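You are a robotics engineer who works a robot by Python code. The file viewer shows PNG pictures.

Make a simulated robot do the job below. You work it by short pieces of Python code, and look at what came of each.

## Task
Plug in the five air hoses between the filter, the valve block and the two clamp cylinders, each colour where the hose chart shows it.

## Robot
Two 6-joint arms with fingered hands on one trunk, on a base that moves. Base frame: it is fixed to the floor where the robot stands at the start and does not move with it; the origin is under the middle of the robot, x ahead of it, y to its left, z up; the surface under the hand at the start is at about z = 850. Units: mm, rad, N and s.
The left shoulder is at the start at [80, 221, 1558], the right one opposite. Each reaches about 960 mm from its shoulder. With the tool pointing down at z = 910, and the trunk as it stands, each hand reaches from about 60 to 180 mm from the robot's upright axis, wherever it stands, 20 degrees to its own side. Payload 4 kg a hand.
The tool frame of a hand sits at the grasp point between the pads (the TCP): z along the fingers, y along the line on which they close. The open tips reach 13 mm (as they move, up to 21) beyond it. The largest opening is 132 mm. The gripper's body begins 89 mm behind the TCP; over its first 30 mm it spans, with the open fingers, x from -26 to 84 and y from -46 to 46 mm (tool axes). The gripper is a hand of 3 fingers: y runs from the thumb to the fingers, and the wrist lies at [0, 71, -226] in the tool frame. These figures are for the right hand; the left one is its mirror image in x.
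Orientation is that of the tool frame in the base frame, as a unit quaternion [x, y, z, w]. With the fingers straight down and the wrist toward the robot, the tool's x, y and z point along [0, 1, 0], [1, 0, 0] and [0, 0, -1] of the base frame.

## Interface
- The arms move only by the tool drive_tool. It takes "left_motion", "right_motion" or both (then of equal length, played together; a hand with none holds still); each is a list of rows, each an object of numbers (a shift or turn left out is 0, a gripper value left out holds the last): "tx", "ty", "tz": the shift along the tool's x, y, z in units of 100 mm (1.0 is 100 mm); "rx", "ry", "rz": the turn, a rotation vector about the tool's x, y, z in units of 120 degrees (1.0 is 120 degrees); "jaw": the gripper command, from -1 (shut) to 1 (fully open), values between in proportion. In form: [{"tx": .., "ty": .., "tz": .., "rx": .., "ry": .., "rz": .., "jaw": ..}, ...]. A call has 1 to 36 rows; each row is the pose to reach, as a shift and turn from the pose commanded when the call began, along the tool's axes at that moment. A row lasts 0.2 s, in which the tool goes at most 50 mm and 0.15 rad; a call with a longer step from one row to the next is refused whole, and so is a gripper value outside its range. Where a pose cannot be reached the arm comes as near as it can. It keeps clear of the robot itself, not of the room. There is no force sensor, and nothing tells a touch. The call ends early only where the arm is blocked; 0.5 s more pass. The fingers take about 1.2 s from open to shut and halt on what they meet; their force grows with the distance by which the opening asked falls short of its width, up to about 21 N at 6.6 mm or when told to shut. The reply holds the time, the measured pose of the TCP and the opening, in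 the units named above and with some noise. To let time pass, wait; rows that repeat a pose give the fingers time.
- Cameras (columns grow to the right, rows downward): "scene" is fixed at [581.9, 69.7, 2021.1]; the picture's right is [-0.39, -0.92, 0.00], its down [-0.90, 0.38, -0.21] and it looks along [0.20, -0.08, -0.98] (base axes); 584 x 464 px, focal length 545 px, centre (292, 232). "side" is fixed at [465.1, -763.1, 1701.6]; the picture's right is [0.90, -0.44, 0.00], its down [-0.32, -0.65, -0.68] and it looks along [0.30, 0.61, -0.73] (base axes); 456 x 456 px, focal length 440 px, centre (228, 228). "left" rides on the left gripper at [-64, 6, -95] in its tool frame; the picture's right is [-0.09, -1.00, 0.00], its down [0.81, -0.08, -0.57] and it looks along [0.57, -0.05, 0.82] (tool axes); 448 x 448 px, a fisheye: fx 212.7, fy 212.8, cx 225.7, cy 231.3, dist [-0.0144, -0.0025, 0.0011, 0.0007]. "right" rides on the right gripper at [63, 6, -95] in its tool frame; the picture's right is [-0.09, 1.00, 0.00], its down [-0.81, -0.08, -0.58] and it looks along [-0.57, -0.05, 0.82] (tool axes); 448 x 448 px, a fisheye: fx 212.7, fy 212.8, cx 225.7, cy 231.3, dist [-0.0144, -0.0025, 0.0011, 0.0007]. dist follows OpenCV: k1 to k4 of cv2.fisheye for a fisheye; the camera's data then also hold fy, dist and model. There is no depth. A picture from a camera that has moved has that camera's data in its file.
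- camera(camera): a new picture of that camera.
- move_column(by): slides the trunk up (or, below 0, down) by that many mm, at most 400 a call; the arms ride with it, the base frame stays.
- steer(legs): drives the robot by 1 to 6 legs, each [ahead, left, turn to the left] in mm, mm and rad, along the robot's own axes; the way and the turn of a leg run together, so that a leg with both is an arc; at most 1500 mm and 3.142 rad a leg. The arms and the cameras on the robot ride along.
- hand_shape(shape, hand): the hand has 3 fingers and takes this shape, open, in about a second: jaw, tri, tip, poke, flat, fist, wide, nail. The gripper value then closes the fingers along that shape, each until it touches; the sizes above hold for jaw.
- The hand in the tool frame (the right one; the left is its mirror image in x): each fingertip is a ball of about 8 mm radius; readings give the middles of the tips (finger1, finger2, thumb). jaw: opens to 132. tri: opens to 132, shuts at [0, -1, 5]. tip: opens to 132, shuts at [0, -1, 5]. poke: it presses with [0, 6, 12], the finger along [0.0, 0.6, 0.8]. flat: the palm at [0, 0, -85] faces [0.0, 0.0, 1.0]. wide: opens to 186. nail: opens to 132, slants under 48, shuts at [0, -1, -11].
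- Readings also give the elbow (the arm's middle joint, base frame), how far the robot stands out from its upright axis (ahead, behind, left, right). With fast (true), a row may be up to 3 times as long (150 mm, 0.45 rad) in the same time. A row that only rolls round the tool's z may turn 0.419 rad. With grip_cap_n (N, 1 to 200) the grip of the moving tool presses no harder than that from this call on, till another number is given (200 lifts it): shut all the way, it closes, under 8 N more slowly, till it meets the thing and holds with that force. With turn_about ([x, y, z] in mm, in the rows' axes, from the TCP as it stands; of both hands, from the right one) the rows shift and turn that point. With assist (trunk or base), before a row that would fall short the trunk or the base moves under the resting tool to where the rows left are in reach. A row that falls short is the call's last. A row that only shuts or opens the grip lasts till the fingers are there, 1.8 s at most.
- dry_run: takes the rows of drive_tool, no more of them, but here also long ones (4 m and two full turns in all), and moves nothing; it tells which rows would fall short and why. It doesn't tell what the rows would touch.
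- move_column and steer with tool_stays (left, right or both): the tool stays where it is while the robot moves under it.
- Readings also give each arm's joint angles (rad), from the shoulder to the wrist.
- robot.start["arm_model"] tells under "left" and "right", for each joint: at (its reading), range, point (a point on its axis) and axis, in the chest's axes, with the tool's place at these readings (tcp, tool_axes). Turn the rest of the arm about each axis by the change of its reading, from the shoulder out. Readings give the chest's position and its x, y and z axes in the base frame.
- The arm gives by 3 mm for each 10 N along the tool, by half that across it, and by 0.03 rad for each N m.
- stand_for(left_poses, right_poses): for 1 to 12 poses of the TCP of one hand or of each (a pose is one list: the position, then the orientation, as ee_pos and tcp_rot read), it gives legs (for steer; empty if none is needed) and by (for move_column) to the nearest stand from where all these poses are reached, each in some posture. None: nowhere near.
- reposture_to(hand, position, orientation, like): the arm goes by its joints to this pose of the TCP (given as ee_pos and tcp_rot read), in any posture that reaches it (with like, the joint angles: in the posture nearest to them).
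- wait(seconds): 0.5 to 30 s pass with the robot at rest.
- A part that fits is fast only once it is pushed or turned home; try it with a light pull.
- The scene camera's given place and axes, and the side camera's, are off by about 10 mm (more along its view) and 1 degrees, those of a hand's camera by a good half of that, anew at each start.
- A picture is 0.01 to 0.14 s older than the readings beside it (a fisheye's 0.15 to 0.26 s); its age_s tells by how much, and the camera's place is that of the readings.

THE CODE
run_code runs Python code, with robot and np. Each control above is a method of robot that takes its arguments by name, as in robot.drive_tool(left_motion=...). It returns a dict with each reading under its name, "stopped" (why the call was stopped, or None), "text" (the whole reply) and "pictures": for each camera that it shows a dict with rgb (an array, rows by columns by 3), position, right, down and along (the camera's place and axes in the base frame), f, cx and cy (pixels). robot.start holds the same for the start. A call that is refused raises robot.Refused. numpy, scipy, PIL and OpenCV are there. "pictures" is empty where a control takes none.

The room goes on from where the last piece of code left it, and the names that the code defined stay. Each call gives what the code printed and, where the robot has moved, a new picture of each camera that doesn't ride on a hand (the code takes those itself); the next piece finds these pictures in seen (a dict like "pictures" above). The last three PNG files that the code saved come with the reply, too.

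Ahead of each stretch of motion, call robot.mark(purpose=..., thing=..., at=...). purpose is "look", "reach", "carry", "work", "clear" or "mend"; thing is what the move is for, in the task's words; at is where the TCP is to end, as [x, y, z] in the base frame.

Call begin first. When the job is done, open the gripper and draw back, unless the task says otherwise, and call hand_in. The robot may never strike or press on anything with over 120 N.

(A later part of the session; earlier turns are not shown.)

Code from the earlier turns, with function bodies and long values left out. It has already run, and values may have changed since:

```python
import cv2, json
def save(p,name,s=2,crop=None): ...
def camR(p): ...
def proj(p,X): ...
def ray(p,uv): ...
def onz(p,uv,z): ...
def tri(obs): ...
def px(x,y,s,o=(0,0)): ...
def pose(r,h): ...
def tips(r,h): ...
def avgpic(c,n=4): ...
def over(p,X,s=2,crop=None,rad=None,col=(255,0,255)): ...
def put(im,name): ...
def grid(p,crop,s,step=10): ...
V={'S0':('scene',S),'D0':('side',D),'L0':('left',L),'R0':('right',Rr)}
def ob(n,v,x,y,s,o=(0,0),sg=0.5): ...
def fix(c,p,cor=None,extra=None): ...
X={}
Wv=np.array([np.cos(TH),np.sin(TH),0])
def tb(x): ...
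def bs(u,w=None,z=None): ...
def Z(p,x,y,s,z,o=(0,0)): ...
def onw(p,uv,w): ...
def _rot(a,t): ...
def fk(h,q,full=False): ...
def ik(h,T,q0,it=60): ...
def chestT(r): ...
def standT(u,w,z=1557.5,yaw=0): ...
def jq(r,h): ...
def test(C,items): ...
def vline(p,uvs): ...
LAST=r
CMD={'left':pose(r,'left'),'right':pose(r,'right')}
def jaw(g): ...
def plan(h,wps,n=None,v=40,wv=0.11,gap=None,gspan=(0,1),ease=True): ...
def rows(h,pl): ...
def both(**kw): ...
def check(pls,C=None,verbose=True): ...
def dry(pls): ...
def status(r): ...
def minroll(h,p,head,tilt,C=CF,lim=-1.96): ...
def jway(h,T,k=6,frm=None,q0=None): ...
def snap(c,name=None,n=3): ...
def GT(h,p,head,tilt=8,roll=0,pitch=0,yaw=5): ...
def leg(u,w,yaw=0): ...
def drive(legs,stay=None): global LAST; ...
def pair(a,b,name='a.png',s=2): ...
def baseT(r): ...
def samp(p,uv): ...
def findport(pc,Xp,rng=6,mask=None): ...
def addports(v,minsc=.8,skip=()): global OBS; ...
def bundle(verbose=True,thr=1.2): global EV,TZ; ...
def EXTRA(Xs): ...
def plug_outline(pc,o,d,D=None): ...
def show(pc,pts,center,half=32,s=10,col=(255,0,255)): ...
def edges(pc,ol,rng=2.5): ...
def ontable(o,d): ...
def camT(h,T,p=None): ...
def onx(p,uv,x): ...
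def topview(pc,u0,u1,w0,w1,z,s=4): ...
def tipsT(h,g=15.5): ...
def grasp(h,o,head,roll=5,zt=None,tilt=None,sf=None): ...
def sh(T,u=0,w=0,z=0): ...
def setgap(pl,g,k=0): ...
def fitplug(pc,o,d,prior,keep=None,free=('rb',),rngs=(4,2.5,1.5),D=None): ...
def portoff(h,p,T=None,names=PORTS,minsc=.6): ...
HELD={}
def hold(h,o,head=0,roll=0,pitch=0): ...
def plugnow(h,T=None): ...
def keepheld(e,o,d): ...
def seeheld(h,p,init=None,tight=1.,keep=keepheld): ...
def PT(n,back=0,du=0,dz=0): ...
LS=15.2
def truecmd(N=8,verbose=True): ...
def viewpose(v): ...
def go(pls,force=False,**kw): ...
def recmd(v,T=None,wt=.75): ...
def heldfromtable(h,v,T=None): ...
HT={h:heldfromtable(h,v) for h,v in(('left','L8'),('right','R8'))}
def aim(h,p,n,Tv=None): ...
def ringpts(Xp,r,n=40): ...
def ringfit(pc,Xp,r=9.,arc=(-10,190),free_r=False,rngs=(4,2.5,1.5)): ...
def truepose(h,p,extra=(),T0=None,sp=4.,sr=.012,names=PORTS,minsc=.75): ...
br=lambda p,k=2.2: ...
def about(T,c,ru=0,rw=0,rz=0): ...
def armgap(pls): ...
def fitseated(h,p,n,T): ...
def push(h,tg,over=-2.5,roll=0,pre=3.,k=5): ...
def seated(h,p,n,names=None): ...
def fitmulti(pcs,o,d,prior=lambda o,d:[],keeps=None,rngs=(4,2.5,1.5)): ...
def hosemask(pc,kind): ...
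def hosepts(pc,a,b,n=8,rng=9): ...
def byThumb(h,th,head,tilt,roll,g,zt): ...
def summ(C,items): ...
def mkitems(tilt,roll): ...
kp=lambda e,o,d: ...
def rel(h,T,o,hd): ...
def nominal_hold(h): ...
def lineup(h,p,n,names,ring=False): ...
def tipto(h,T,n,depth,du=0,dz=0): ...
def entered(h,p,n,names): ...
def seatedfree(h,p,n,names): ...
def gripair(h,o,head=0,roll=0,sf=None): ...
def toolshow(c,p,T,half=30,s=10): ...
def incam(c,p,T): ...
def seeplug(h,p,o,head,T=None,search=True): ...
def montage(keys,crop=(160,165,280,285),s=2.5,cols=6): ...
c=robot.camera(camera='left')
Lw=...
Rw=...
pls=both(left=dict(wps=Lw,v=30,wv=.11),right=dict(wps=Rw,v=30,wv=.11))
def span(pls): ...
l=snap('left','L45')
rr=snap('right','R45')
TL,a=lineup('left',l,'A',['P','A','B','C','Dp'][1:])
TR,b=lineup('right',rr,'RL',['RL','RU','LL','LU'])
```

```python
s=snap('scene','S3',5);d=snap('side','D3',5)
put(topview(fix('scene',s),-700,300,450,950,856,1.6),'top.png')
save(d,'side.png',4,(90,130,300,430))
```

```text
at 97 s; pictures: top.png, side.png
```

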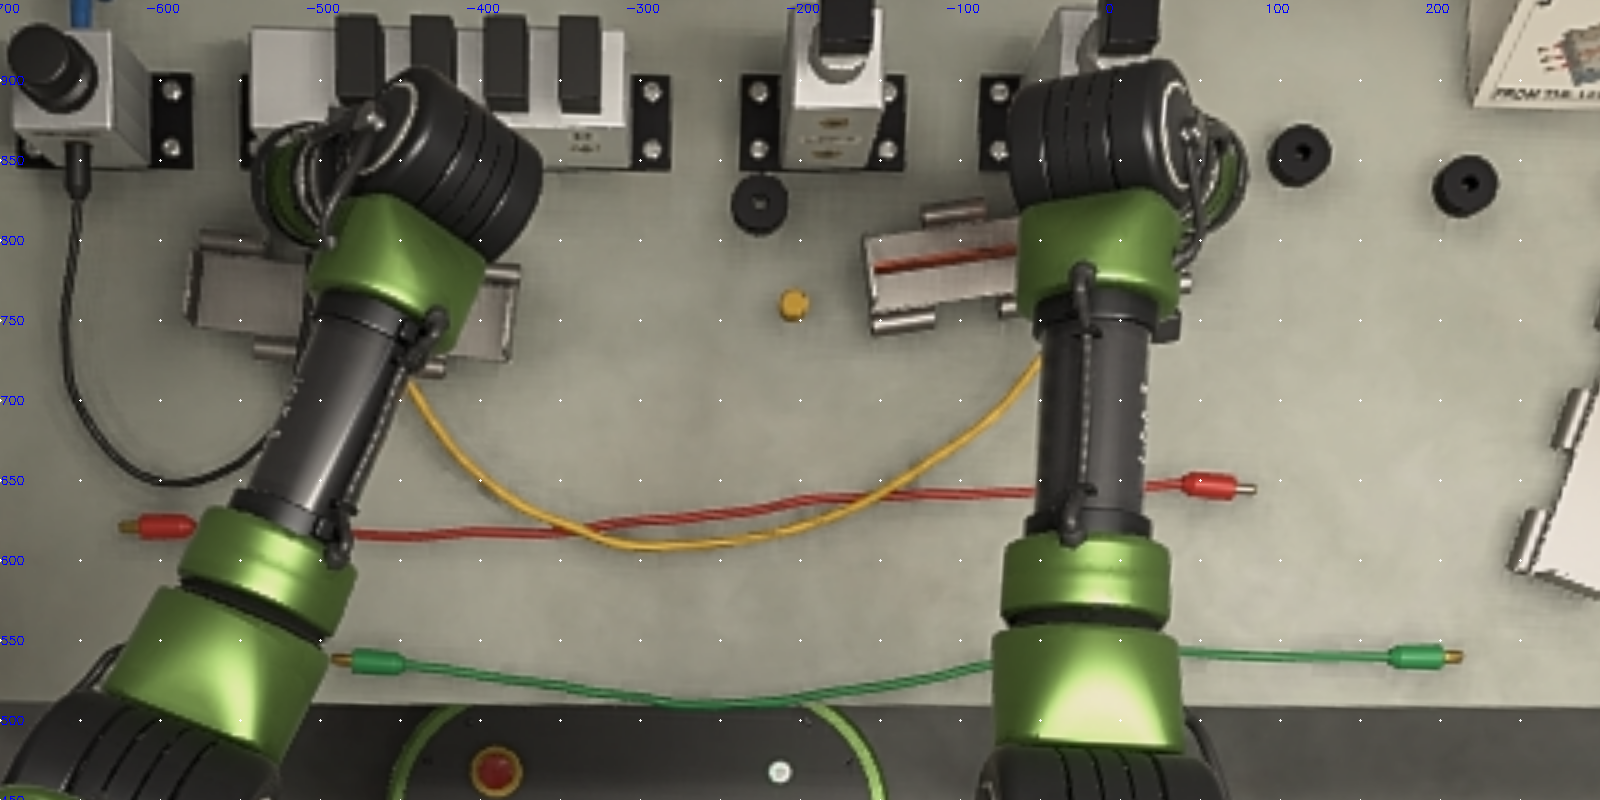

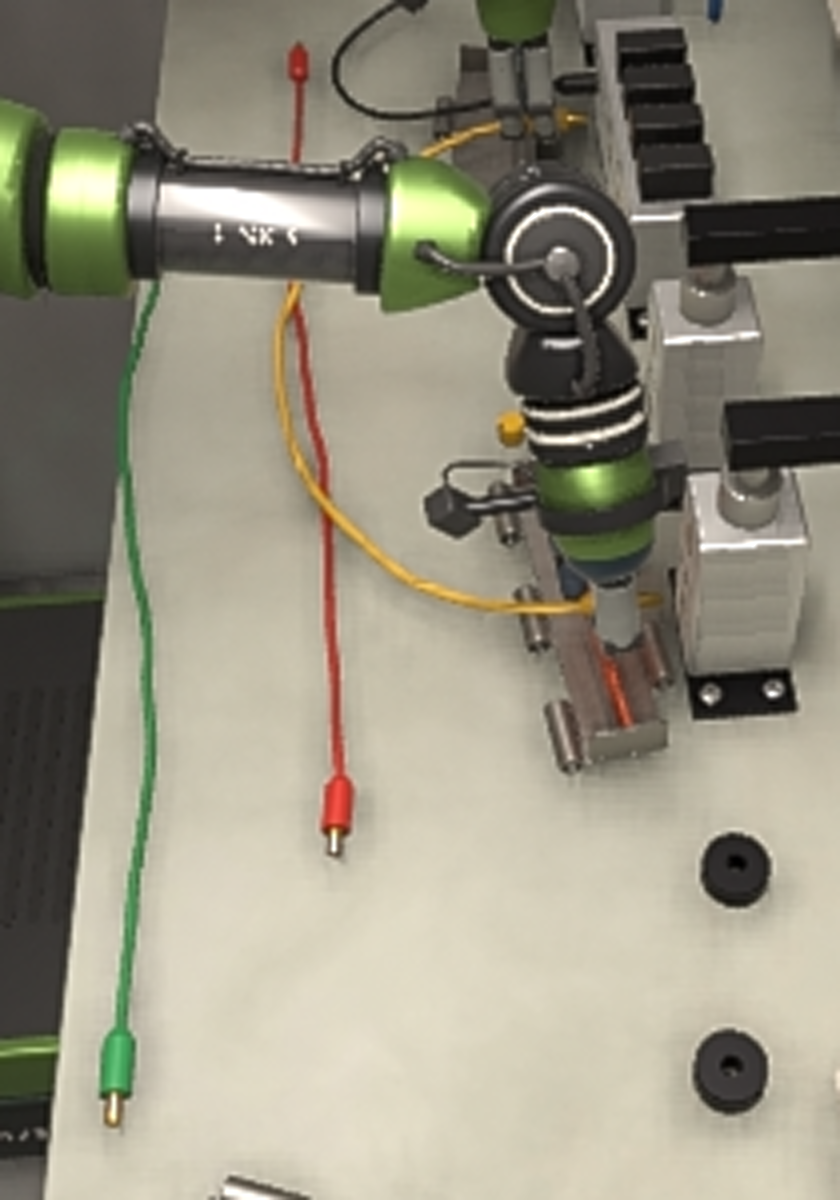

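```python
def tipof(h,T): return T[:3,:3]@(HELD[h][0]+HELD[h][1]*LS)+T[:3,3]
def aim(h,T,n,depth,du=0,dz=0,rw=0,level=1.):
    """like tipto, but also squares the plug to the port (and rolls by rw about the w axis)"""
    o,hd,pt=plugnow(h,T);C=tipto(h,T,n,depth,du,dz);c=tipof(h,T)+C[:3,3]-CMD[h][:3,3]-(T[:3,3]-CMD[h][:3,3])
    return about(about(C,c,ru=pt*level,rz=-hd*level),c,rw=rw)
CL=aim('left',TL,'A',-4);CR=aim('right',TR,'RL',-4,rw=4)
mid=aim('right',TR,'RL',-7,dz=4.5,rw=2,level=.5)
for T in(CMD['right'],mid,CR,sh(CR,w=7.5),sh(CR,w=18)):
    print(plugnow('right',T),tb(np.array(LAST['right_fingertips'])@T[:3,:3].T+T[:3,3]).round(1).tolist(),'box',tb(np.array([[-46,15,-135],[-46,-15,-135]])@T[:3,:3].T+T[:3,3]).round().tolist())
pls={'left':[(sh(CL,w=-3),0),(CL,0)],'right':[(mid,0),(CR,0)]}
robot.mark(purpose='carry',thing='yellow hose plugs to port A and RIGHT lower port',at=CR[:3,3].round().tolist())
r=go(pls)
l=snap('left','L46'); rr=snap('right','R46')
TL,a=lineup('left',l,'A',['A','B','C','Dp'],ring=True)
TR,b=lineup('right',rr,'RL',['RL','RU','LL','LU'],ring=True)
put(np.hstack([a,b]),'line.png')
d=snap('side','D4',5);save(d,'side.png',7,(190,190,330,330))
```

```text
(array([-36.2, 815.2, 898.5]), -0.4, -1.3) [[-46.0, 780.1, 900.7], [-47.5, 804.6, 901.7], [-23.4, 796.4, 900.1]] box [[-37.0, 831.0, 1043.0], [-7.0, 835.0, 1039.0]]
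(array([-36. , 819.9, 895.5]), -0.1, -0.7) [[-45.5, 784.8, 898.5], [-47.2, 809.3, 899.3], [-23.0, 801.1, 897.0]] box [[-31.0, 837.0, 1040.0], [-2.0, 841.0, 1035.0]]
(array([-35.9, 822.9, 891.2]), 0.1, -0.1) [[-45.2, 787.8, 894.9], [-46.9, 812.3, 895.4], [-22.8, 804.2, 892.4]] box [[-26.0, 841.0, 1035.0], [3.0, 846.0, 1029.0]]
(array([-35.9, 830.4, 891.2]), 0.1, -0.1) [[-45.2, 795.3, 894.9], [-46.9, 819.8, 895.4], [-22.8, 811.7, 892.4]] box [[-26.0, 849.0, 1035.0], [3.0, 853.0, 1029.0]]
(array([-35.9, 840.9, 891.2]), 0.1, -0.1) [[-45.2, 805.8, 894.9], [-46.9, 830.3, 895.4], [-22.8, 822.2, 892.4]] box [[-26.0, 859.0, 1035.0], [3.0, 864.0, 1029.0]]
left 2 rows maxerr 0.0 elbow min 1.26 wrist min -1.53 maxstep 0.01 end [-0.36, 0.15, 1.26, -0.71, -1.52, -1.26]
right 2 rows maxerr 0.0 elbow min 1.30 wrist min -1.29 maxstep 0.04 end [0.1, 0.13, 1.3, -0.49, -1.28, -1.7]
left at [-456.2  800.   906.4] off [-0.2  0.7 -0.7] deg [0.  0.2 0.2] gap 8.7 tips [[-12.5, 9.8, 4.9], [12.6, 11.2, 6.1], [0.3, -14.1, 2.3]] q [-0.368, 0.141, 0.0, 1.279, -0.709, -1.532, -1.253]
right at [-33.4 803.6 898.9] off [0.3 1.8 1.2] deg [-0.   0.2 -0.1] gap 9.0 tips [[12.4, 12.7, 4.8], [-12.1, 10.8, 5.3], [-0.5, -11.9, 3.0]] q [0.103, 0.113, 0.0, 1.319, -0.482, -1.279, -1.698]
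t 98.3 stopped None chest [-318.7  296.6 1586.4]
left held [22.7 -4.8  7.6] [0.986, -0.163, 0.032] vs [23.3 -5.1  7.7] [0.987, -0.14, 0.084] (23, 0.23, 7.7)
left true-cmd [ 0.6  2.2 -1. ] [-0.02, 0.16, 0.08] sd [0.3 0.2 0.3] ['A', 'Dp'] cost 7.5
  tip - port [ 1.1 -4.1  0.2] head 0.4 pitch -3.0
right held [-20.9  -2.3   7.5] [-0.988, -0.15, 0.037] vs [-21.4  -2.3   7.1] [-0.988, -0.144, 0.05] (24, 0.14, 7.62)
right true-cmd [ 0.1  2.1 -0.2] [-0.08, 0.04, -0.24] sd [0.3 0.1 0.2] ['RL', 'RU', 'LL', 'LU'] cost 5.9
  tip - port [ 0.5 -2.8 -0.1] head -0.0 pitch 0.6
at 98 s; pictures: scene, side, line.png, side.png
```

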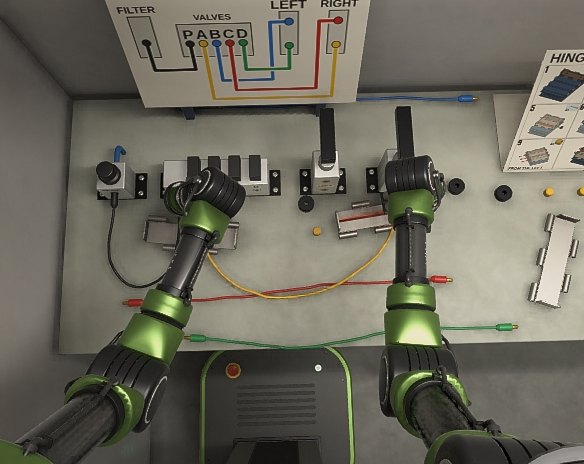

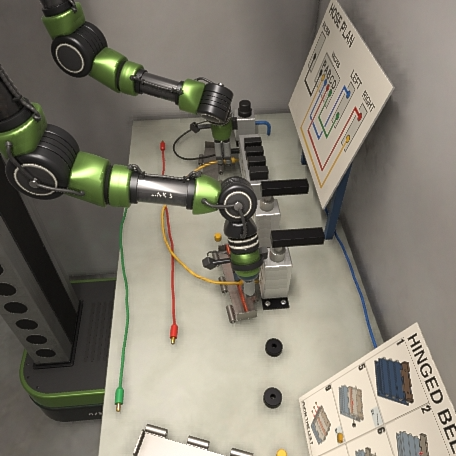

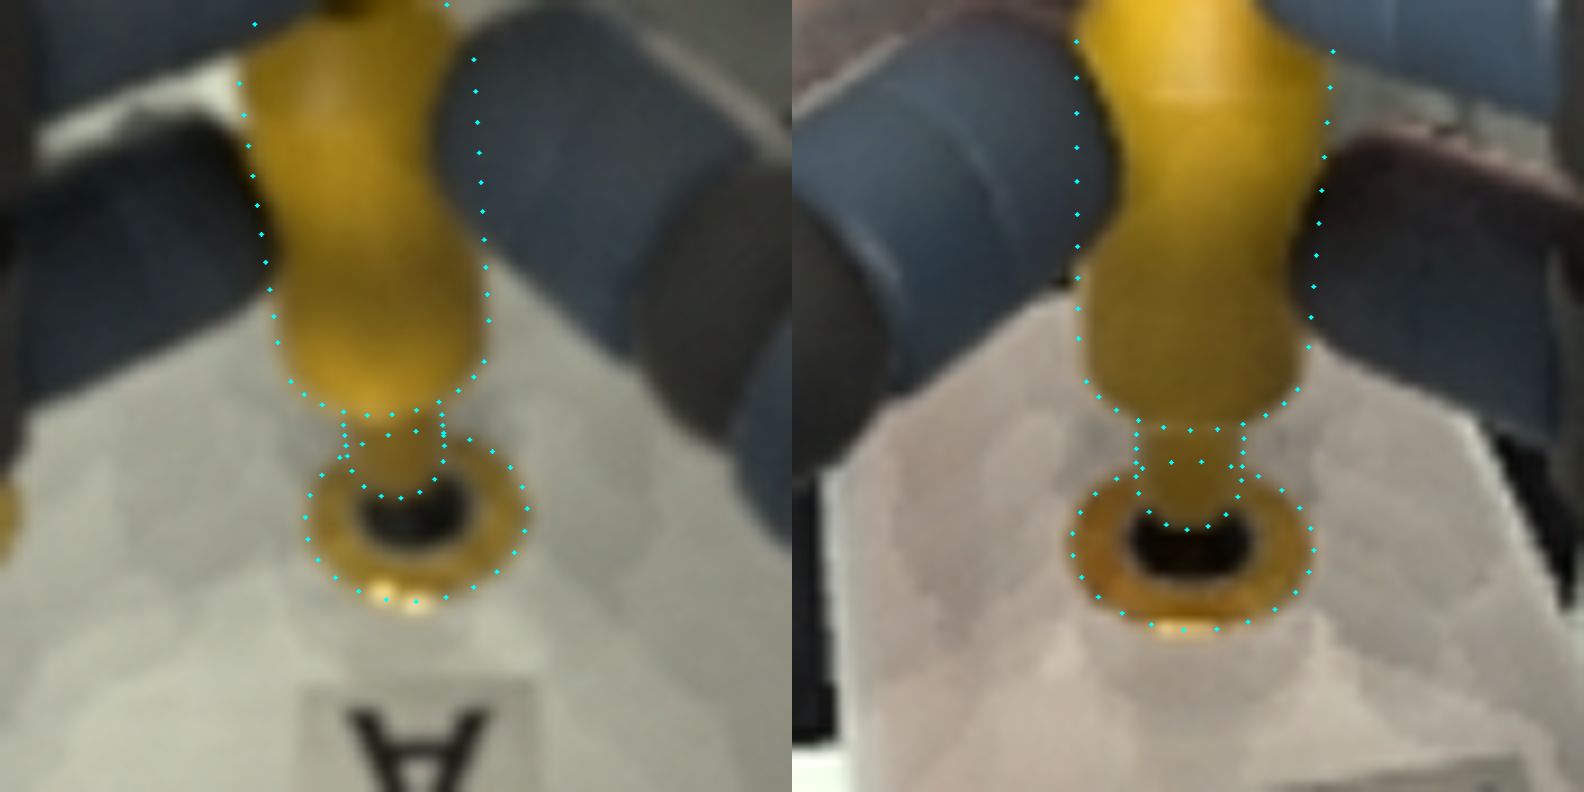

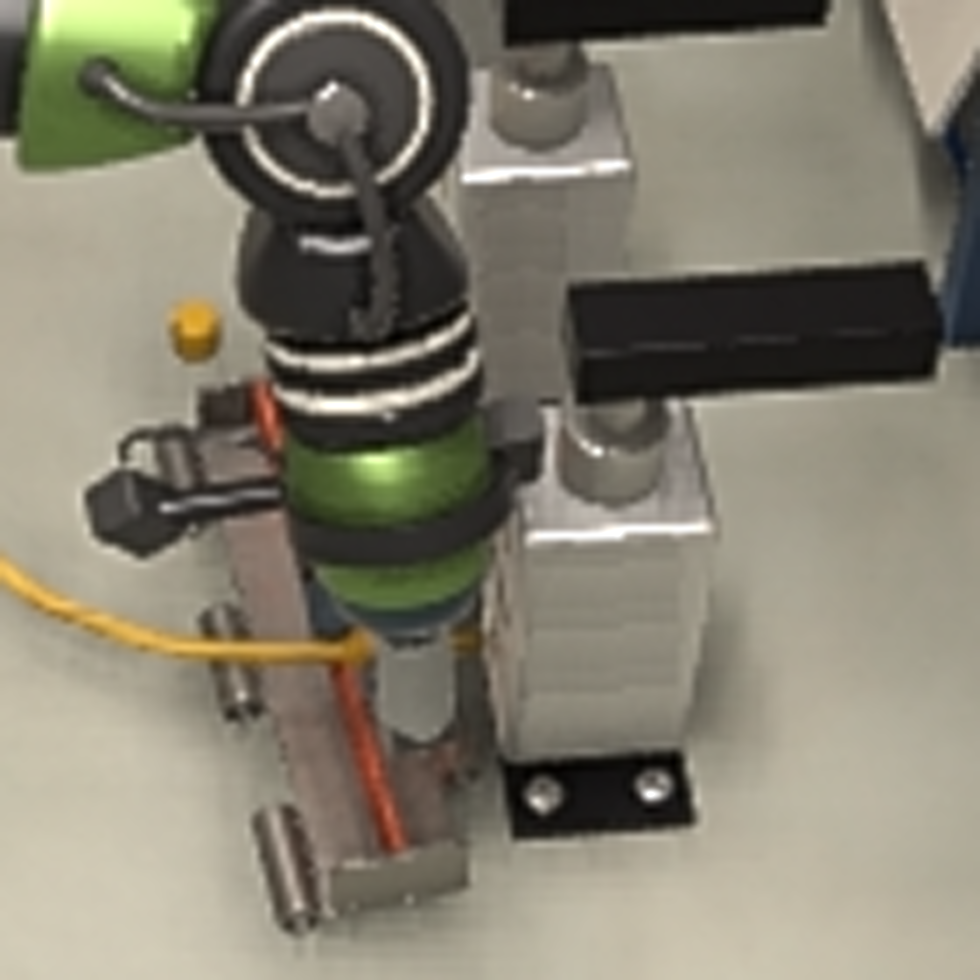

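```python
HELD['left']=(np.array([22.7,-4.8,7.9]),np.array([.984,-.158,.075]))
print(tb(tipof('left',TL)-X['A']),tb(tipof('right',TR)-X['RL']))
CL=tipto('left',TL,'A',4,du=.2);CR=tipto('right',TR,'RL',4)
robot.mark(purpose='work',thing='yellow hose plugs into port A and RIGHT lower port',at=sh(CR,w=10)[:3,3].round().tolist())
r=go({'left':[(sh(CL,w=-5.5),0),(sh(CL,w=-2.5),0),(CL,0)],'right':[(sh(CR,w=-5),0),(sh(CR,w=-2.5),0),(CR,0)]})
l=snap('left','L47'); rr=snap('right','R47')
TL2,a=entered('left',l,'A',['A','B','C','Dp'])
TR2,b=entered('right',rr,'RL',['RL','RU','LL','LU'])
put(np.hstack([a,b]),'line.png')
```

```text
[ 1.1 -4.  -0.8] [ 0.5 -2.8 -0.1]
left 3 rows maxerr 0.0 elbow min 1.24 wrist min -1.52 maxstep 0.01 end [-0.35, 0.17, 1.24, -0.71, -1.52, -1.26]
right 3 rows maxerr 0.0 elbow min 1.28 wrist min -1.28 maxstep 0.01 end [0.1, 0.14, 1.28, -0.49, -1.27, -1.69]
left at [-455.9  807.2  908.3] off [ 1.1 -0.1  0.5] deg [-0.1  0.2  0.2] gap 8.6 tips [[-12.5, 9.8, 4.9], [12.6, 11.2, 6.1], [0.3, -14.1, 2.3]] q [-0.36, 0.161, 0.0, 1.257, -0.709, -1.525, -1.258]
right at [-34.  809.4 897.8] off [0.1 0.9 0. ] deg [-0.   0.2 -0.1] gap 9.0 tips [[12.4, 12.7, 4.8], [-12.1, 10.8, 5.3], [-0.5, -11.9, 3.0]] q [0.101, 0.131, 0.0, 1.297, -0.483, -1.276, -1.693]
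t 99.4 stopped None chest [-318.8  295.9 1586.5]
left true-cmd [ 0.6  1.3 -0.2] [-0.11, 0.28, 0.07] sd [0.4 0.3 0.4] ['A', 'Dp'] cost 0.7
  commanded depth 1.8; tip - port (as held before) [0.3 3.  0.8] finger gaps [41.3 16.8 25.2]
right true-cmd [ 0.3  1.2 -0.2] [-0.1, 0.13, -0.2] sd [0.3 0.1 0.2] ['RL', 'RU', 'LL', 'LU'] cost 1.4
  commanded depth 1.9; tip - port (as held before) [0.2 3.1 0. ] finger gaps [39.3 14.8 22.9]
at 100 s; pictures: scene, side, line.png
```

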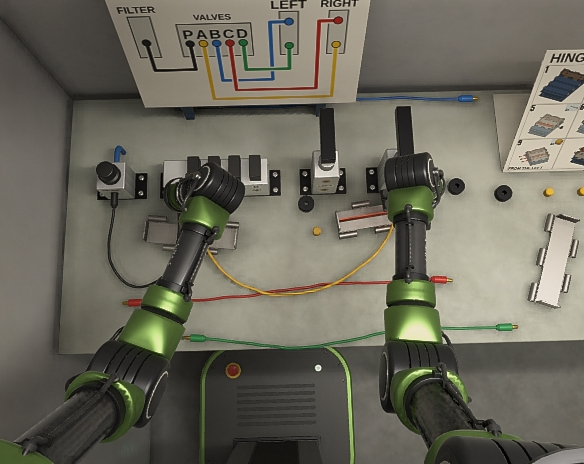

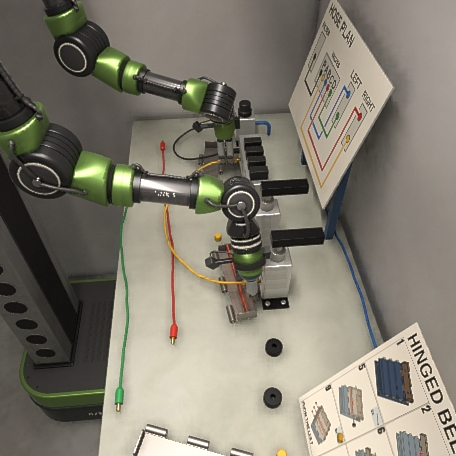

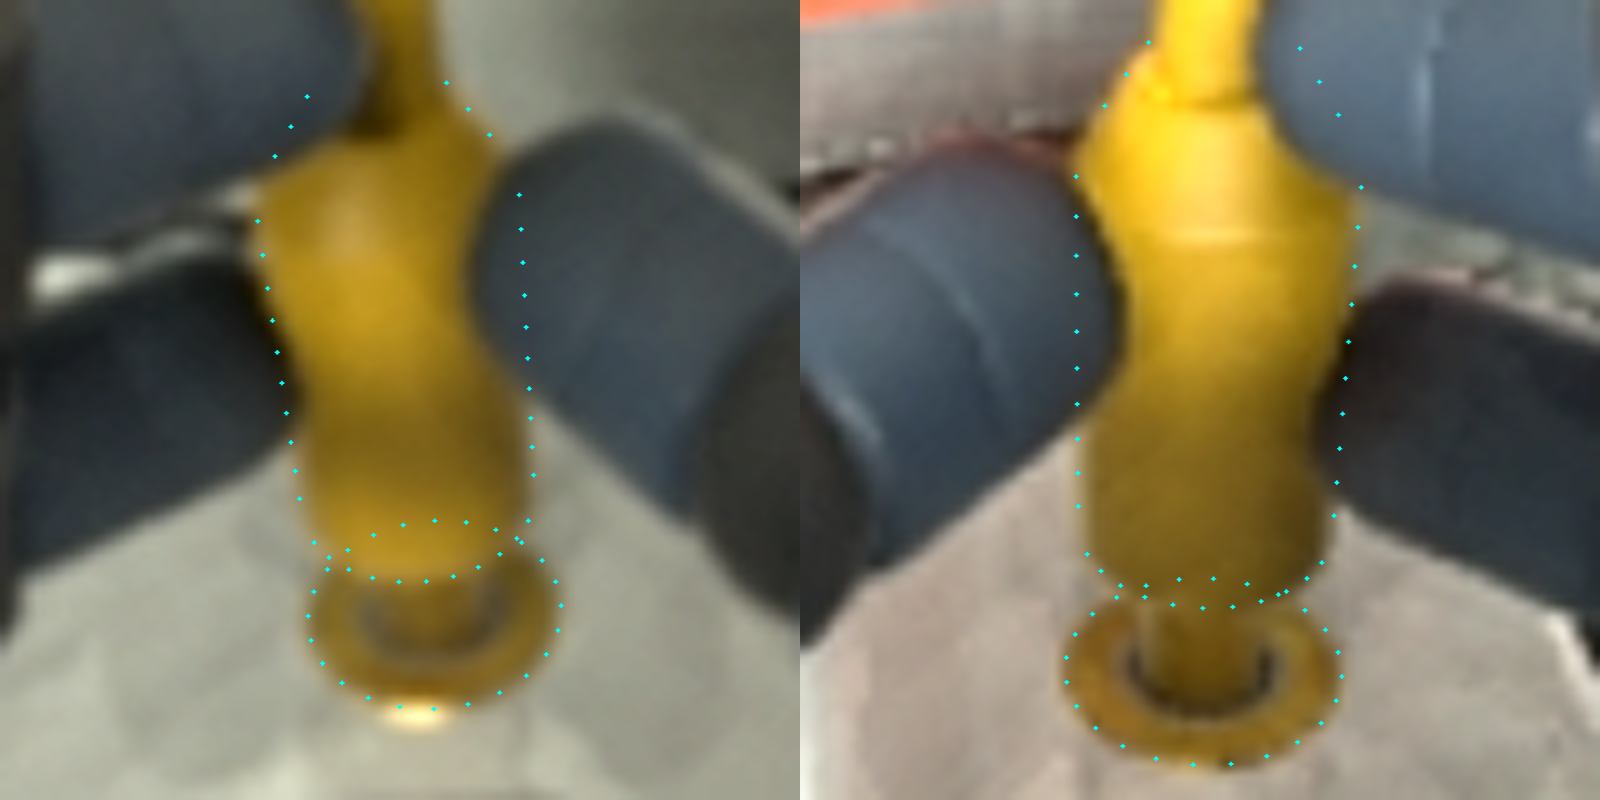

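```python
def cdepth(h,n,T=None): return float((tipof(h,CMD[h] if T is None else T)-X[n])@Wv)
def pushrows(h,n,ds,g=0):
    d0=cdepth(h,n);return [(sh(CMD[h],w=d-d0),g) for d in ds]
r=go({'left':pushrows('left','A',[5.5,9,12.5,16,19.5,22.5])})
l=snap('left','L48')
TL2,a=entered('left',l,'A',['A','B','C','Dp'])
put(a,'line.png')
```

```text
left 6 rows maxerr 0.0 elbow min 1.16 wrist min -1.51 maxstep 0.01 end [-0.34, 0.23, 1.16, -0.71, -1.49, -1.26]
left at [-457.3  820.4  906.9] off [-0.4 -7.7 -0.9] deg [-0.8  0.1  0.2] gap 7.9 tips [[-12.4, 10.0, 5.2], [12.6, 11.2, 6.1], [0.2, -13.1, 3.7]] q [-0.344, 0.211, 0.0, 1.185, -0.709, -1.51, -1.265]
right at [-33.8 809.2 898.1] off [0.2 0.6 0.3] deg [-0.   0.2 -0.1] gap 8.9 tips [[12.4, 12.7, 4.8], [-12.1, 10.8, 5.3], [-0.5, -11.9, 3.0]] q [0.101, 0.136, 0.0, 1.29, -0.485, -1.274, -1.693]
t 101.2 stopped None chest [-319.3  293.  1586.7]
left true-cmd [-0.3 -7.1 -1. ] [-0.8, 0.26, 0.03] sd [0.4 0.2 0.4] ['A', 'Dp'] cost 1.5
  commanded depth 22.5; tip - port (as held before) [-0.6 15.3 -0.5] finger gaps [29.   4.5 13. ]
at 101 s; pictures: scene, side, line.png
```

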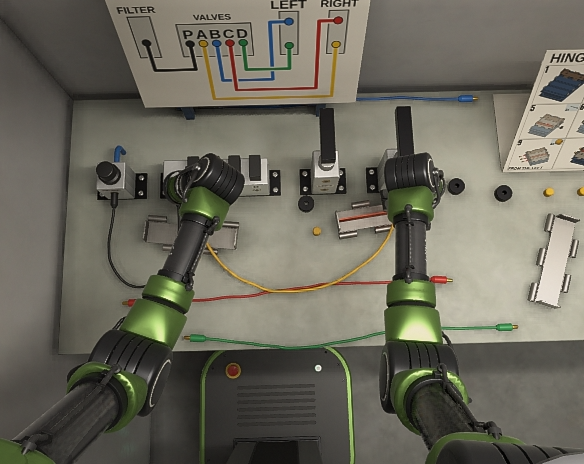

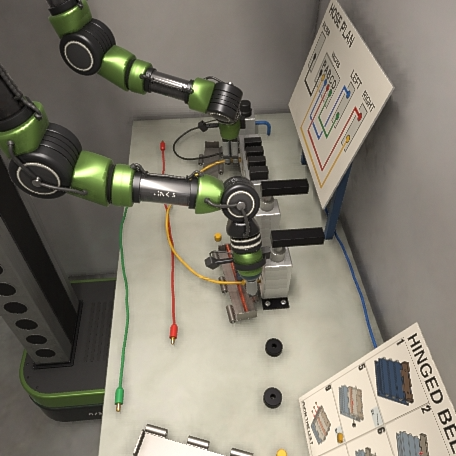

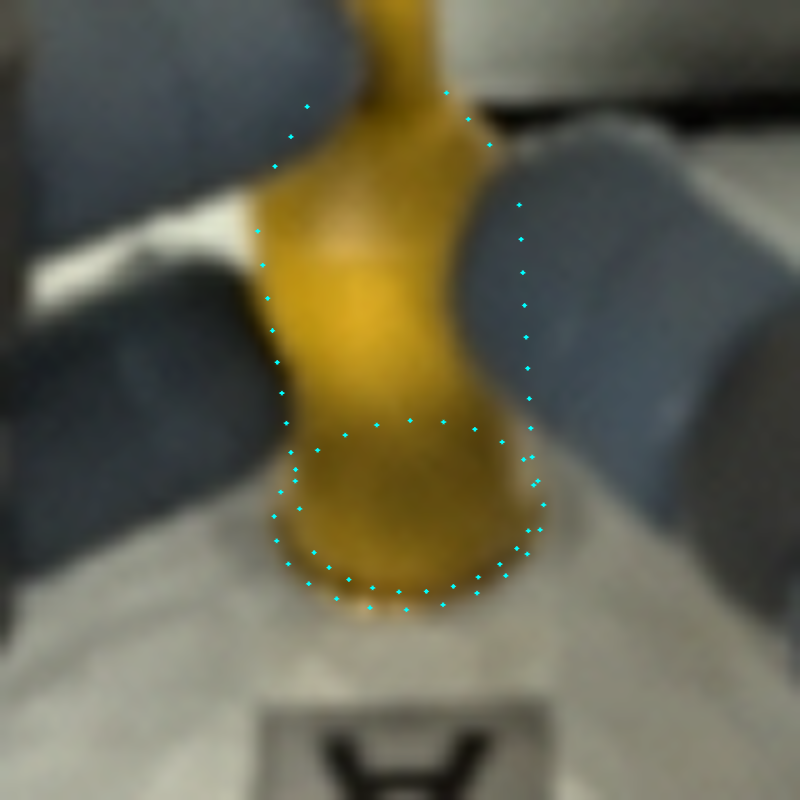

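```python
robot.mark(purpose='work',thing='yellow hose plug into RIGHT lower port',at=sh(CMD['right'],w=12)[:3,3].round().tolist())
r=go({'left':pushrows('left','A',[18,14,12,11,11,11]),'right':pushrows('right','RL',[5.5,9,12.5,16,19.5,22.5])})
l=snap('left','L49'); rr=snap('right','R49')
TL2,a=entered('left',l,'A',['A','B','C','Dp'])
TR2,b=entered('right',rr,'RL',['RL','RU','LL','LU'])
put(np.hstack([a,b]),'line.png')
d=snap('side','D5',5);save(d,'side.png',7,(190,190,330,330))
```

```text
left 6 rows maxerr 0.0 elbow min 1.16 wrist min -1.50 maxstep 0.02 end [-0.35, 0.2, 1.19, -0.71, -1.5, -1.26]
right 6 rows maxerr 0.0 elbow min 1.18 wrist min -1.27 maxstep 0.01 end [0.09, 0.21, 1.18, -0.49, -1.25, -1.68]
left at [-456.9  819.6  908.2] off [0.  3.  0.4] deg [ 0.3 -0.   0.2] gap 7.4 tips [[-11.9, 9.1, 6.1], [12.6, 11.2, 6.1], [0.2, -13.1, 3.7]] q [-0.349, 0.194, 0.0, 1.211, -0.712, -1.506, -1.255]
right at [-33.8 822.  897.2] off [ 0.3 -7.1 -0.6] deg [-0.7  0.1 -0. ] gap 9.0 tips [[11.9, 11.5, 4.4], [-11.5, 12.4, 6.1], [-0.5, -11.9, 3.0]] q [0.098, 0.182, 0.0, 1.227, -0.487, -1.272, -1.689]
t 102.7 stopped None chest [-321.2  294.5 1587.1]
left true-cmd [ 0.1  3.1 -0.3] [0.26, 0.04, 0.16] sd [0.4 0.2 0.4] ['A', 'Dp'] cost 0.8
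  commanded depth 11.0; tip - port (as held before) [-0.3 14.2  0.9] finger gaps [29.4  5.6 14.3]
right true-cmd [ 0.2 -9.4 -1.2] [-0.76, 0.11, -0.23] sd [0.3 0.1 0.2] ['RL', 'RU', 'LL', 'LU'] cost 2.2
  commanded depth 22.5; tip - port (as held before) [ 0.2 13.  -1.4] finger gaps [28.7  5.6 13. ]
at 103 s; pictures: scene, side, line.png, side.png
```

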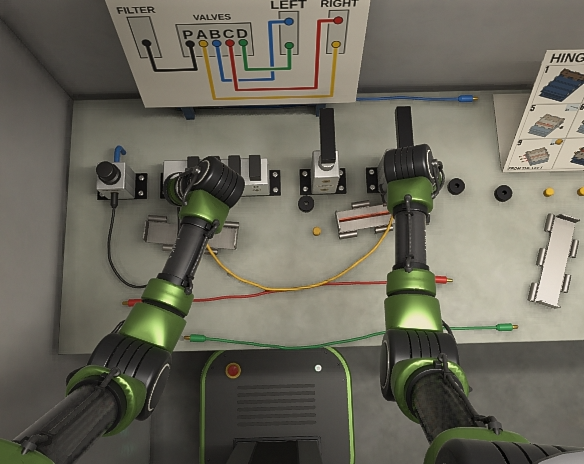

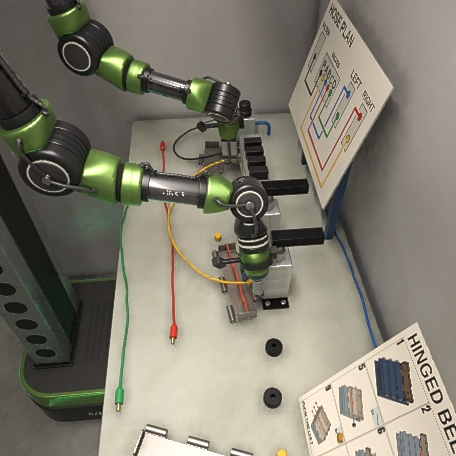

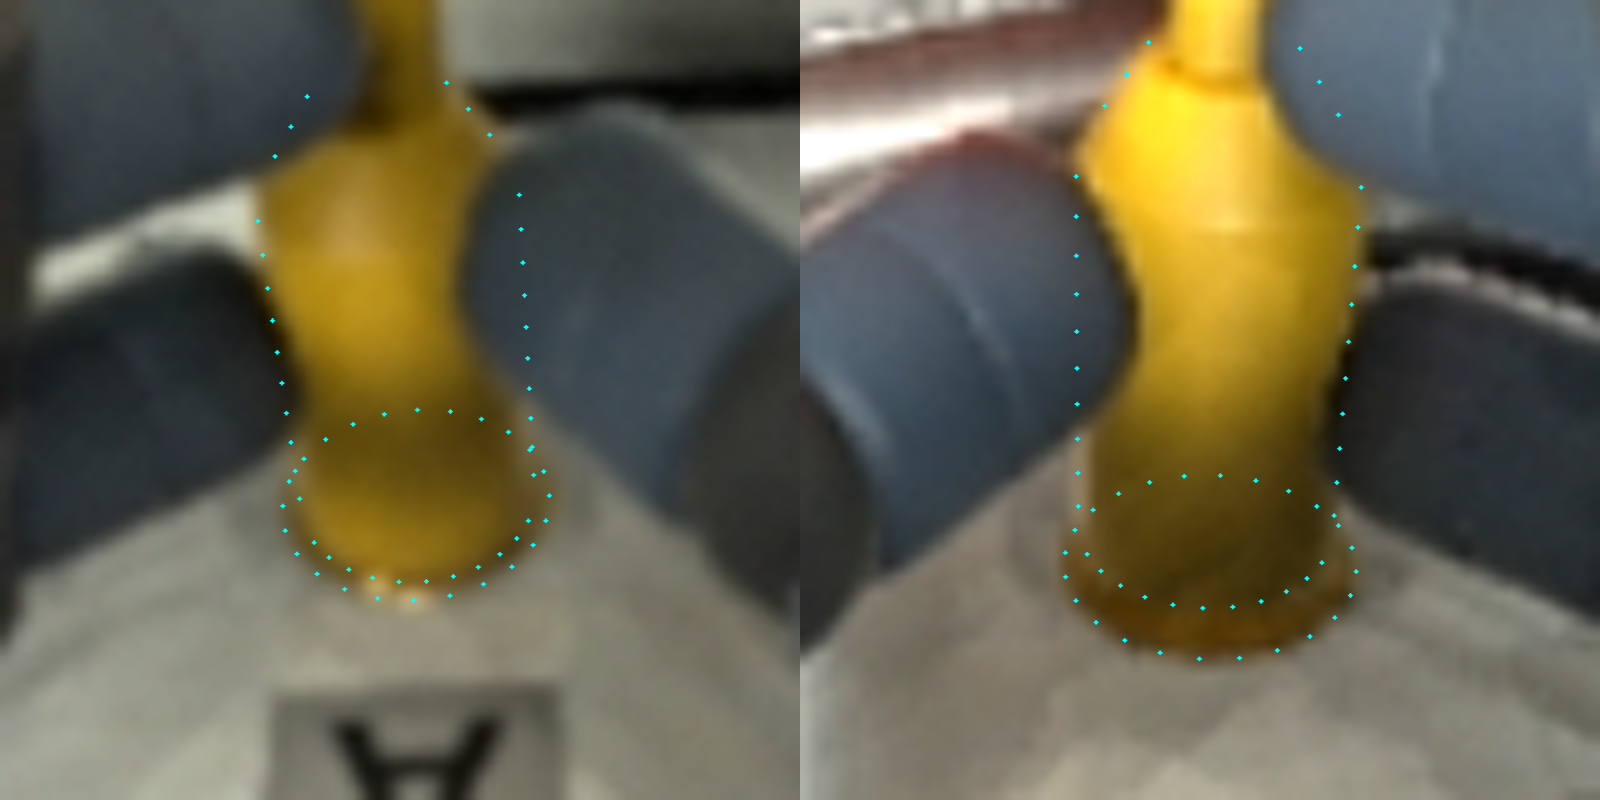

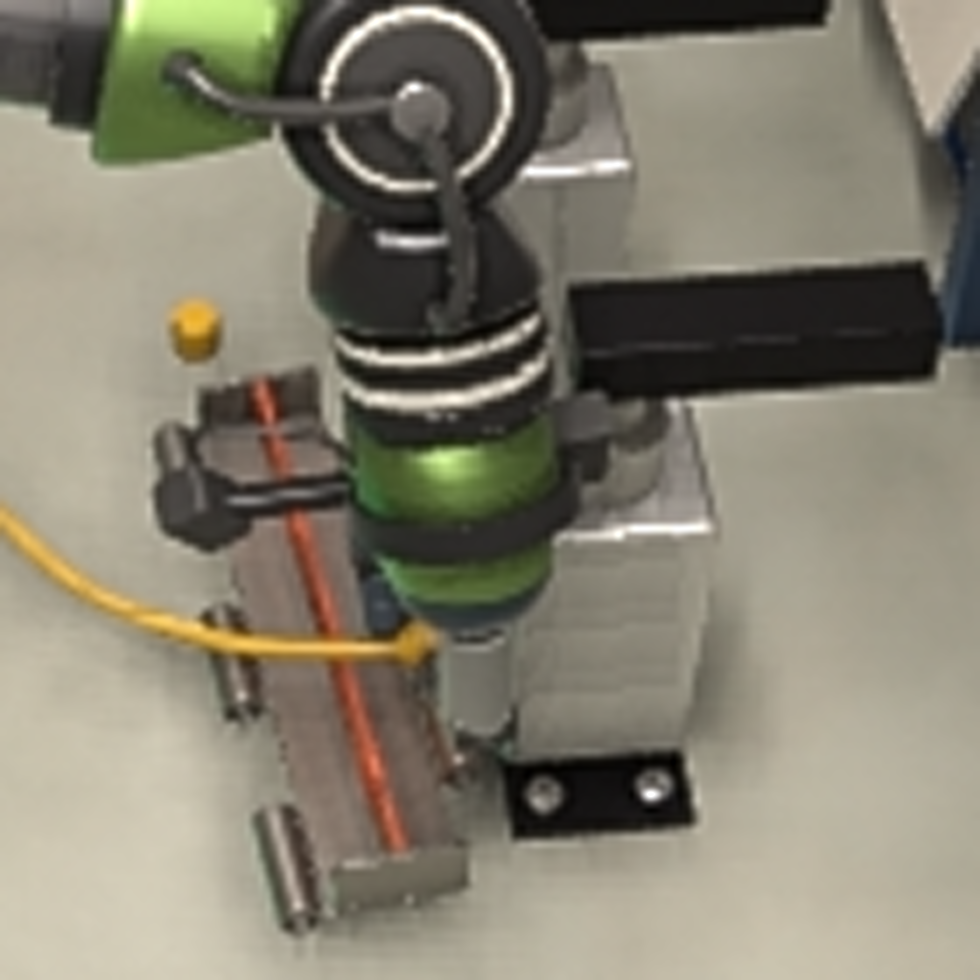

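```python
def mont2(keys,crop,s,cols,k=2.2):
    ims=[]
    for q in keys:
        im=cv2.resize(V[q][1]['rgb'][crop[1]:crop[3],crop[0]:crop[2]],None,fx=s,fy=s,interpolation=cv2.INTER_CUBIC).astype(float)
        im=(255*np.clip(im*k/255,0,1)**.8).astype(np.uint8).copy()
        cv2.putText(im,q,(4,18),0,.6,(255,255,0),2);ims.append(im)
    while len(ims)%cols: ims.append(np.zeros_like(ims[0]))
    return np.vstack([np.hstack(ims[i:i+cols]) for i in range(0,len(ims),cols)])
rr=snap('right','R49',8)
put(mont2(['R29','R30','R31','R32','R33','R34','R47','R49'],(195,215,245,265),9,4,2.),'mr.png')
for k in['R29','R30','R31','R32','R33','R34']:
    p=V[k][1];print(k,tb(p['cmd'][:3,3]),tb(p['meas'][:3,3]))
print(tb(CMD['right'][:3,3]),tb(pose(LAST,'right')[:3,3]))
```

```text
R29 [-499.4  819.4  906.1] [-498.2  819.2  906.7]
R30 [-499.4  826.4  906.1] [-498.7  822.2  906.9]
R31 [-499.4  834.9  906.1] [-499.   828.5  905.5]
R32 [-498.8  820.1  905.9] [-497.7  819.7  905.7]
R33 [-498.2  826.6  905.1] [-497.7  821.7  905.1]
R34 [-498.2  817.1  905.1] [-498.3  821.5  904.6]
[-34.1 829.1 897.8] [-33.8 822.  897.2]
at 103 s; pictures: mr.png
```

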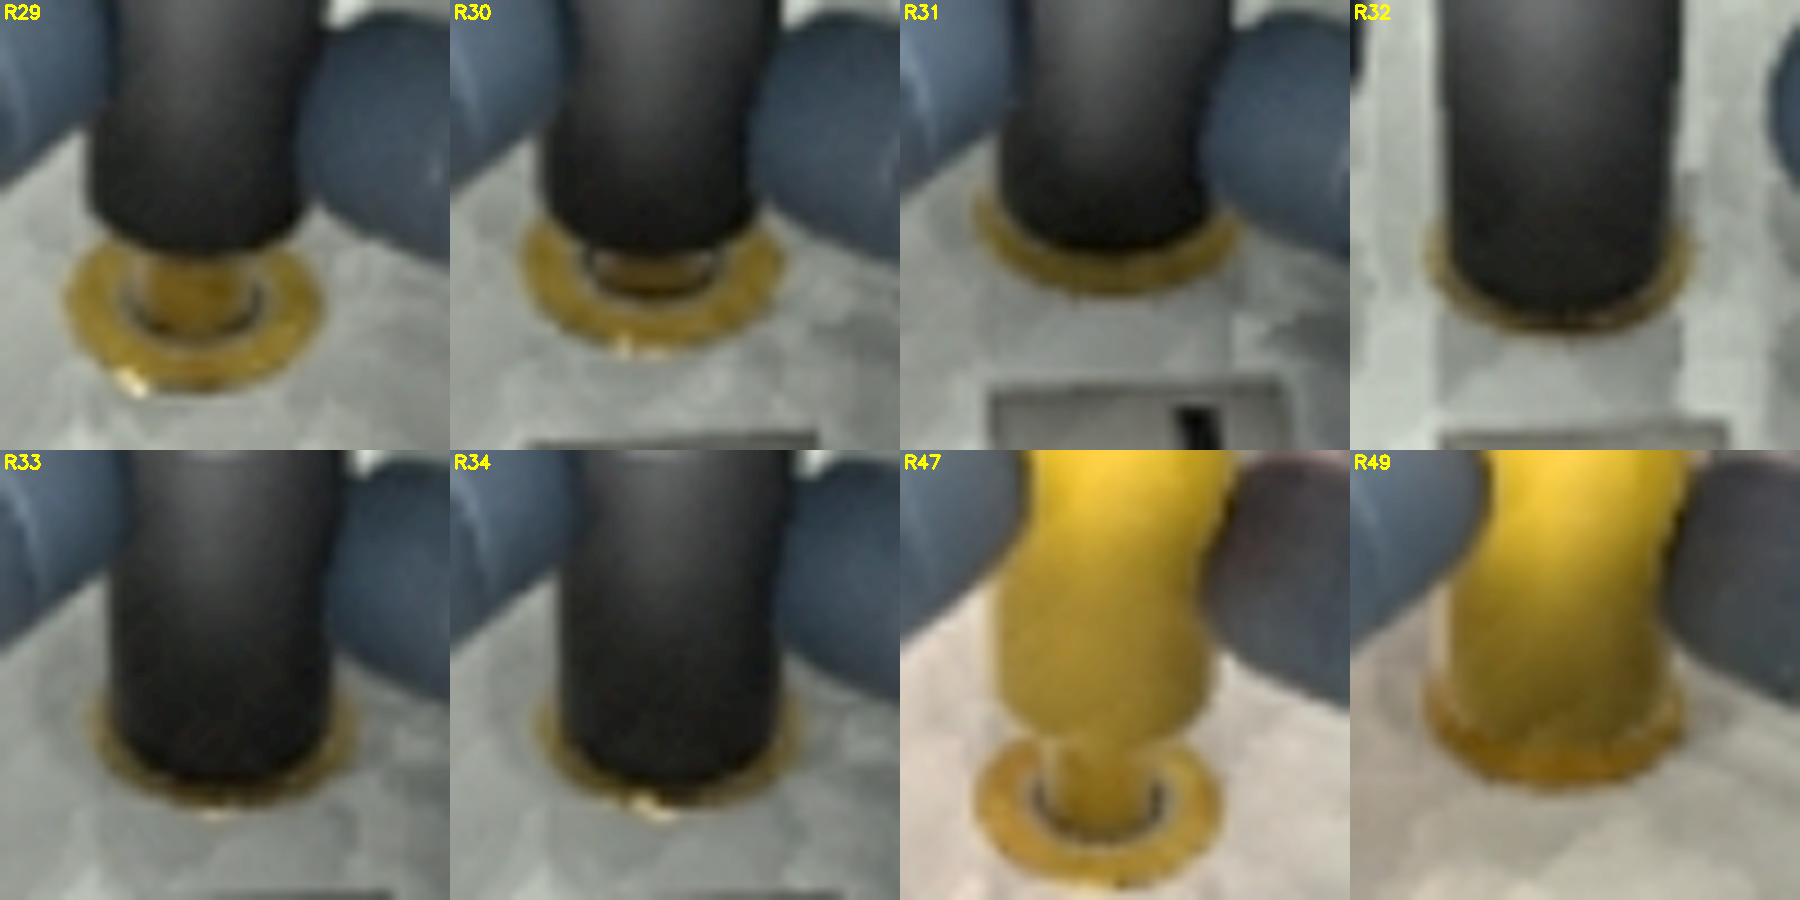

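```python
pr=[(sh(T,z=.8),g) for T,g in pushrows('right','RL',[24,24,19,14,11,11])]
pl=pushrows('left','A',[13,13,13,13,13,13]);pl=[(T,g) for (T,_),g in zip(pl,[0,0,24,24,24,24])]
r=go({'left':pl,'right':pr})
l=snap('left','L50'); rr=snap('right','R50',6)
TR2,b=entered('right',rr,'RL',['RL','RU','LL','LU'])
put(np.hstack([mont2(['L50'],(185,195,265,275),10,1,1.8),b]),'line.png')
```

```text
left 6 rows maxerr 0.0 elbow min 1.18 wrist min -1.50 maxstep 0.00 end [-0.35, 0.21, 1.18, -0.71, -1.5, -1.26]
right 6 rows maxerr 0.0 elbow min 1.18 wrist min -1.26 maxstep 0.02 end [0.1, 0.18, 1.23, -0.49, -1.26, -1.69]
left at [-456.8  819.2  907.7] off [ 0.1  0.6 -0.1] deg [-0.2  0.1  0.3] gap 24.2 tips [[-12.1, 21.2, 5.4], [12.4, 19.6, 4.1], [0.5, -22.1, 4.3]] q [-0.351, 0.187, 0.0, 1.222, -0.71, -1.513, -1.26]
right at [-33.7 821.2 897.8] off [ 0.4  3.5 -0.8] deg [ 0.3  0.2 -0.1] gap 8.9 tips [[11.9, 11.5, 4.4], [-11.5, 12.4, 6.1], [-0.5, -11.9, 3.0]] q [0.098, 0.157, 0.0, 1.267, -0.487, -1.269, -1.686]
t 104.8 stopped None chest [-319.5  298.7 1586.7]
right true-cmd [ 0.3  3.  -0.6] [0.17, 0.04, -0.4] sd [0.3 0.1 0.2] ['RL', 'RU', 'LL', 'LU'] cost 4.2
  commanded depth 11.0; tip - port (as held before) [ 0.4 14.   0.5] finger gaps [27.7  4.6 12.1]
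at 105 s; pictures: scene, side, line.png
```

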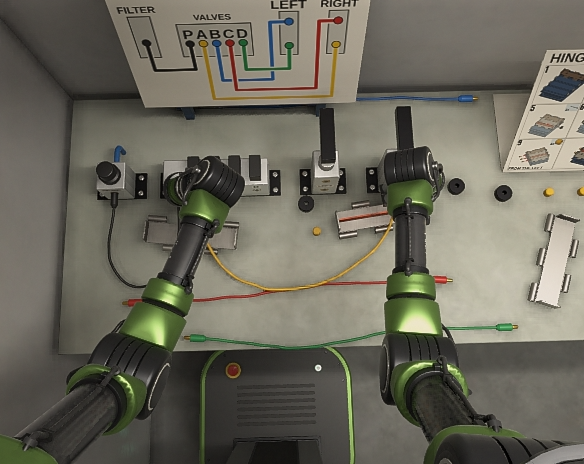

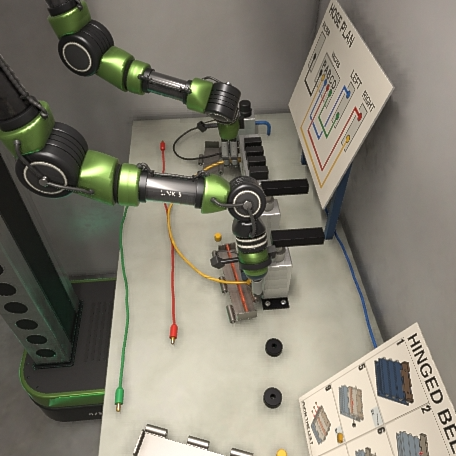

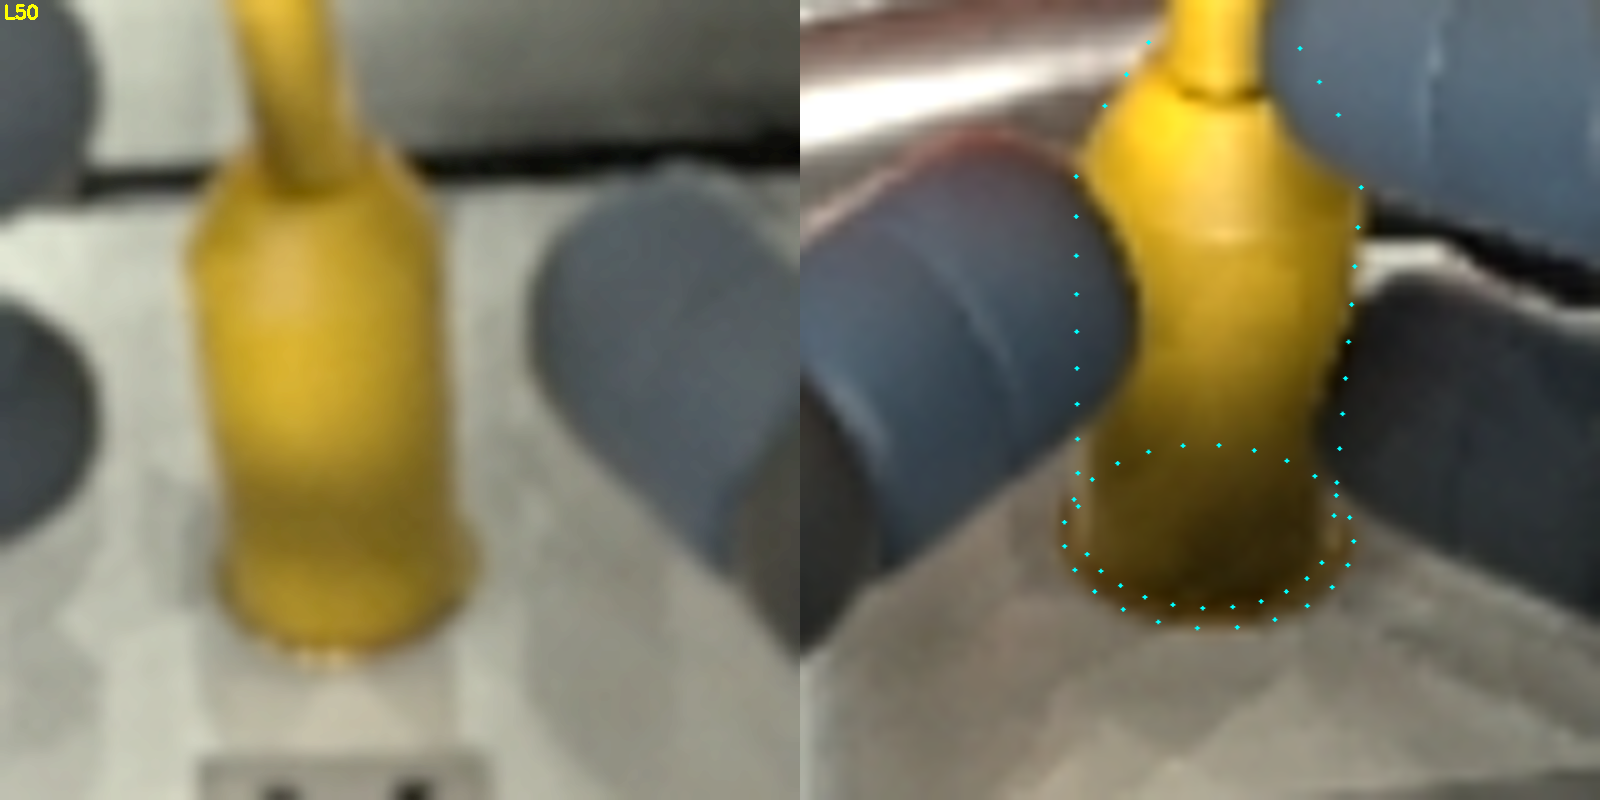

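```python
s=snap('scene','S4',6);d=snap('side','D6',6)
put(topview(fix('scene',s),-680,120,490,760,856,2.2),'top.png')
put(topview(fix('side',d),-680,120,490,760,856,2.2),'top2.png')
put(np.vstack([topview(fix('scene',s),-660,-520,590,690,859,6)[:600],topview(fix('scene',s),-20,120,600,700,859,6)[:600]]),'top3.png')
```

```text
at 105 s; pictures: top.png, top2.png, top3.png
```

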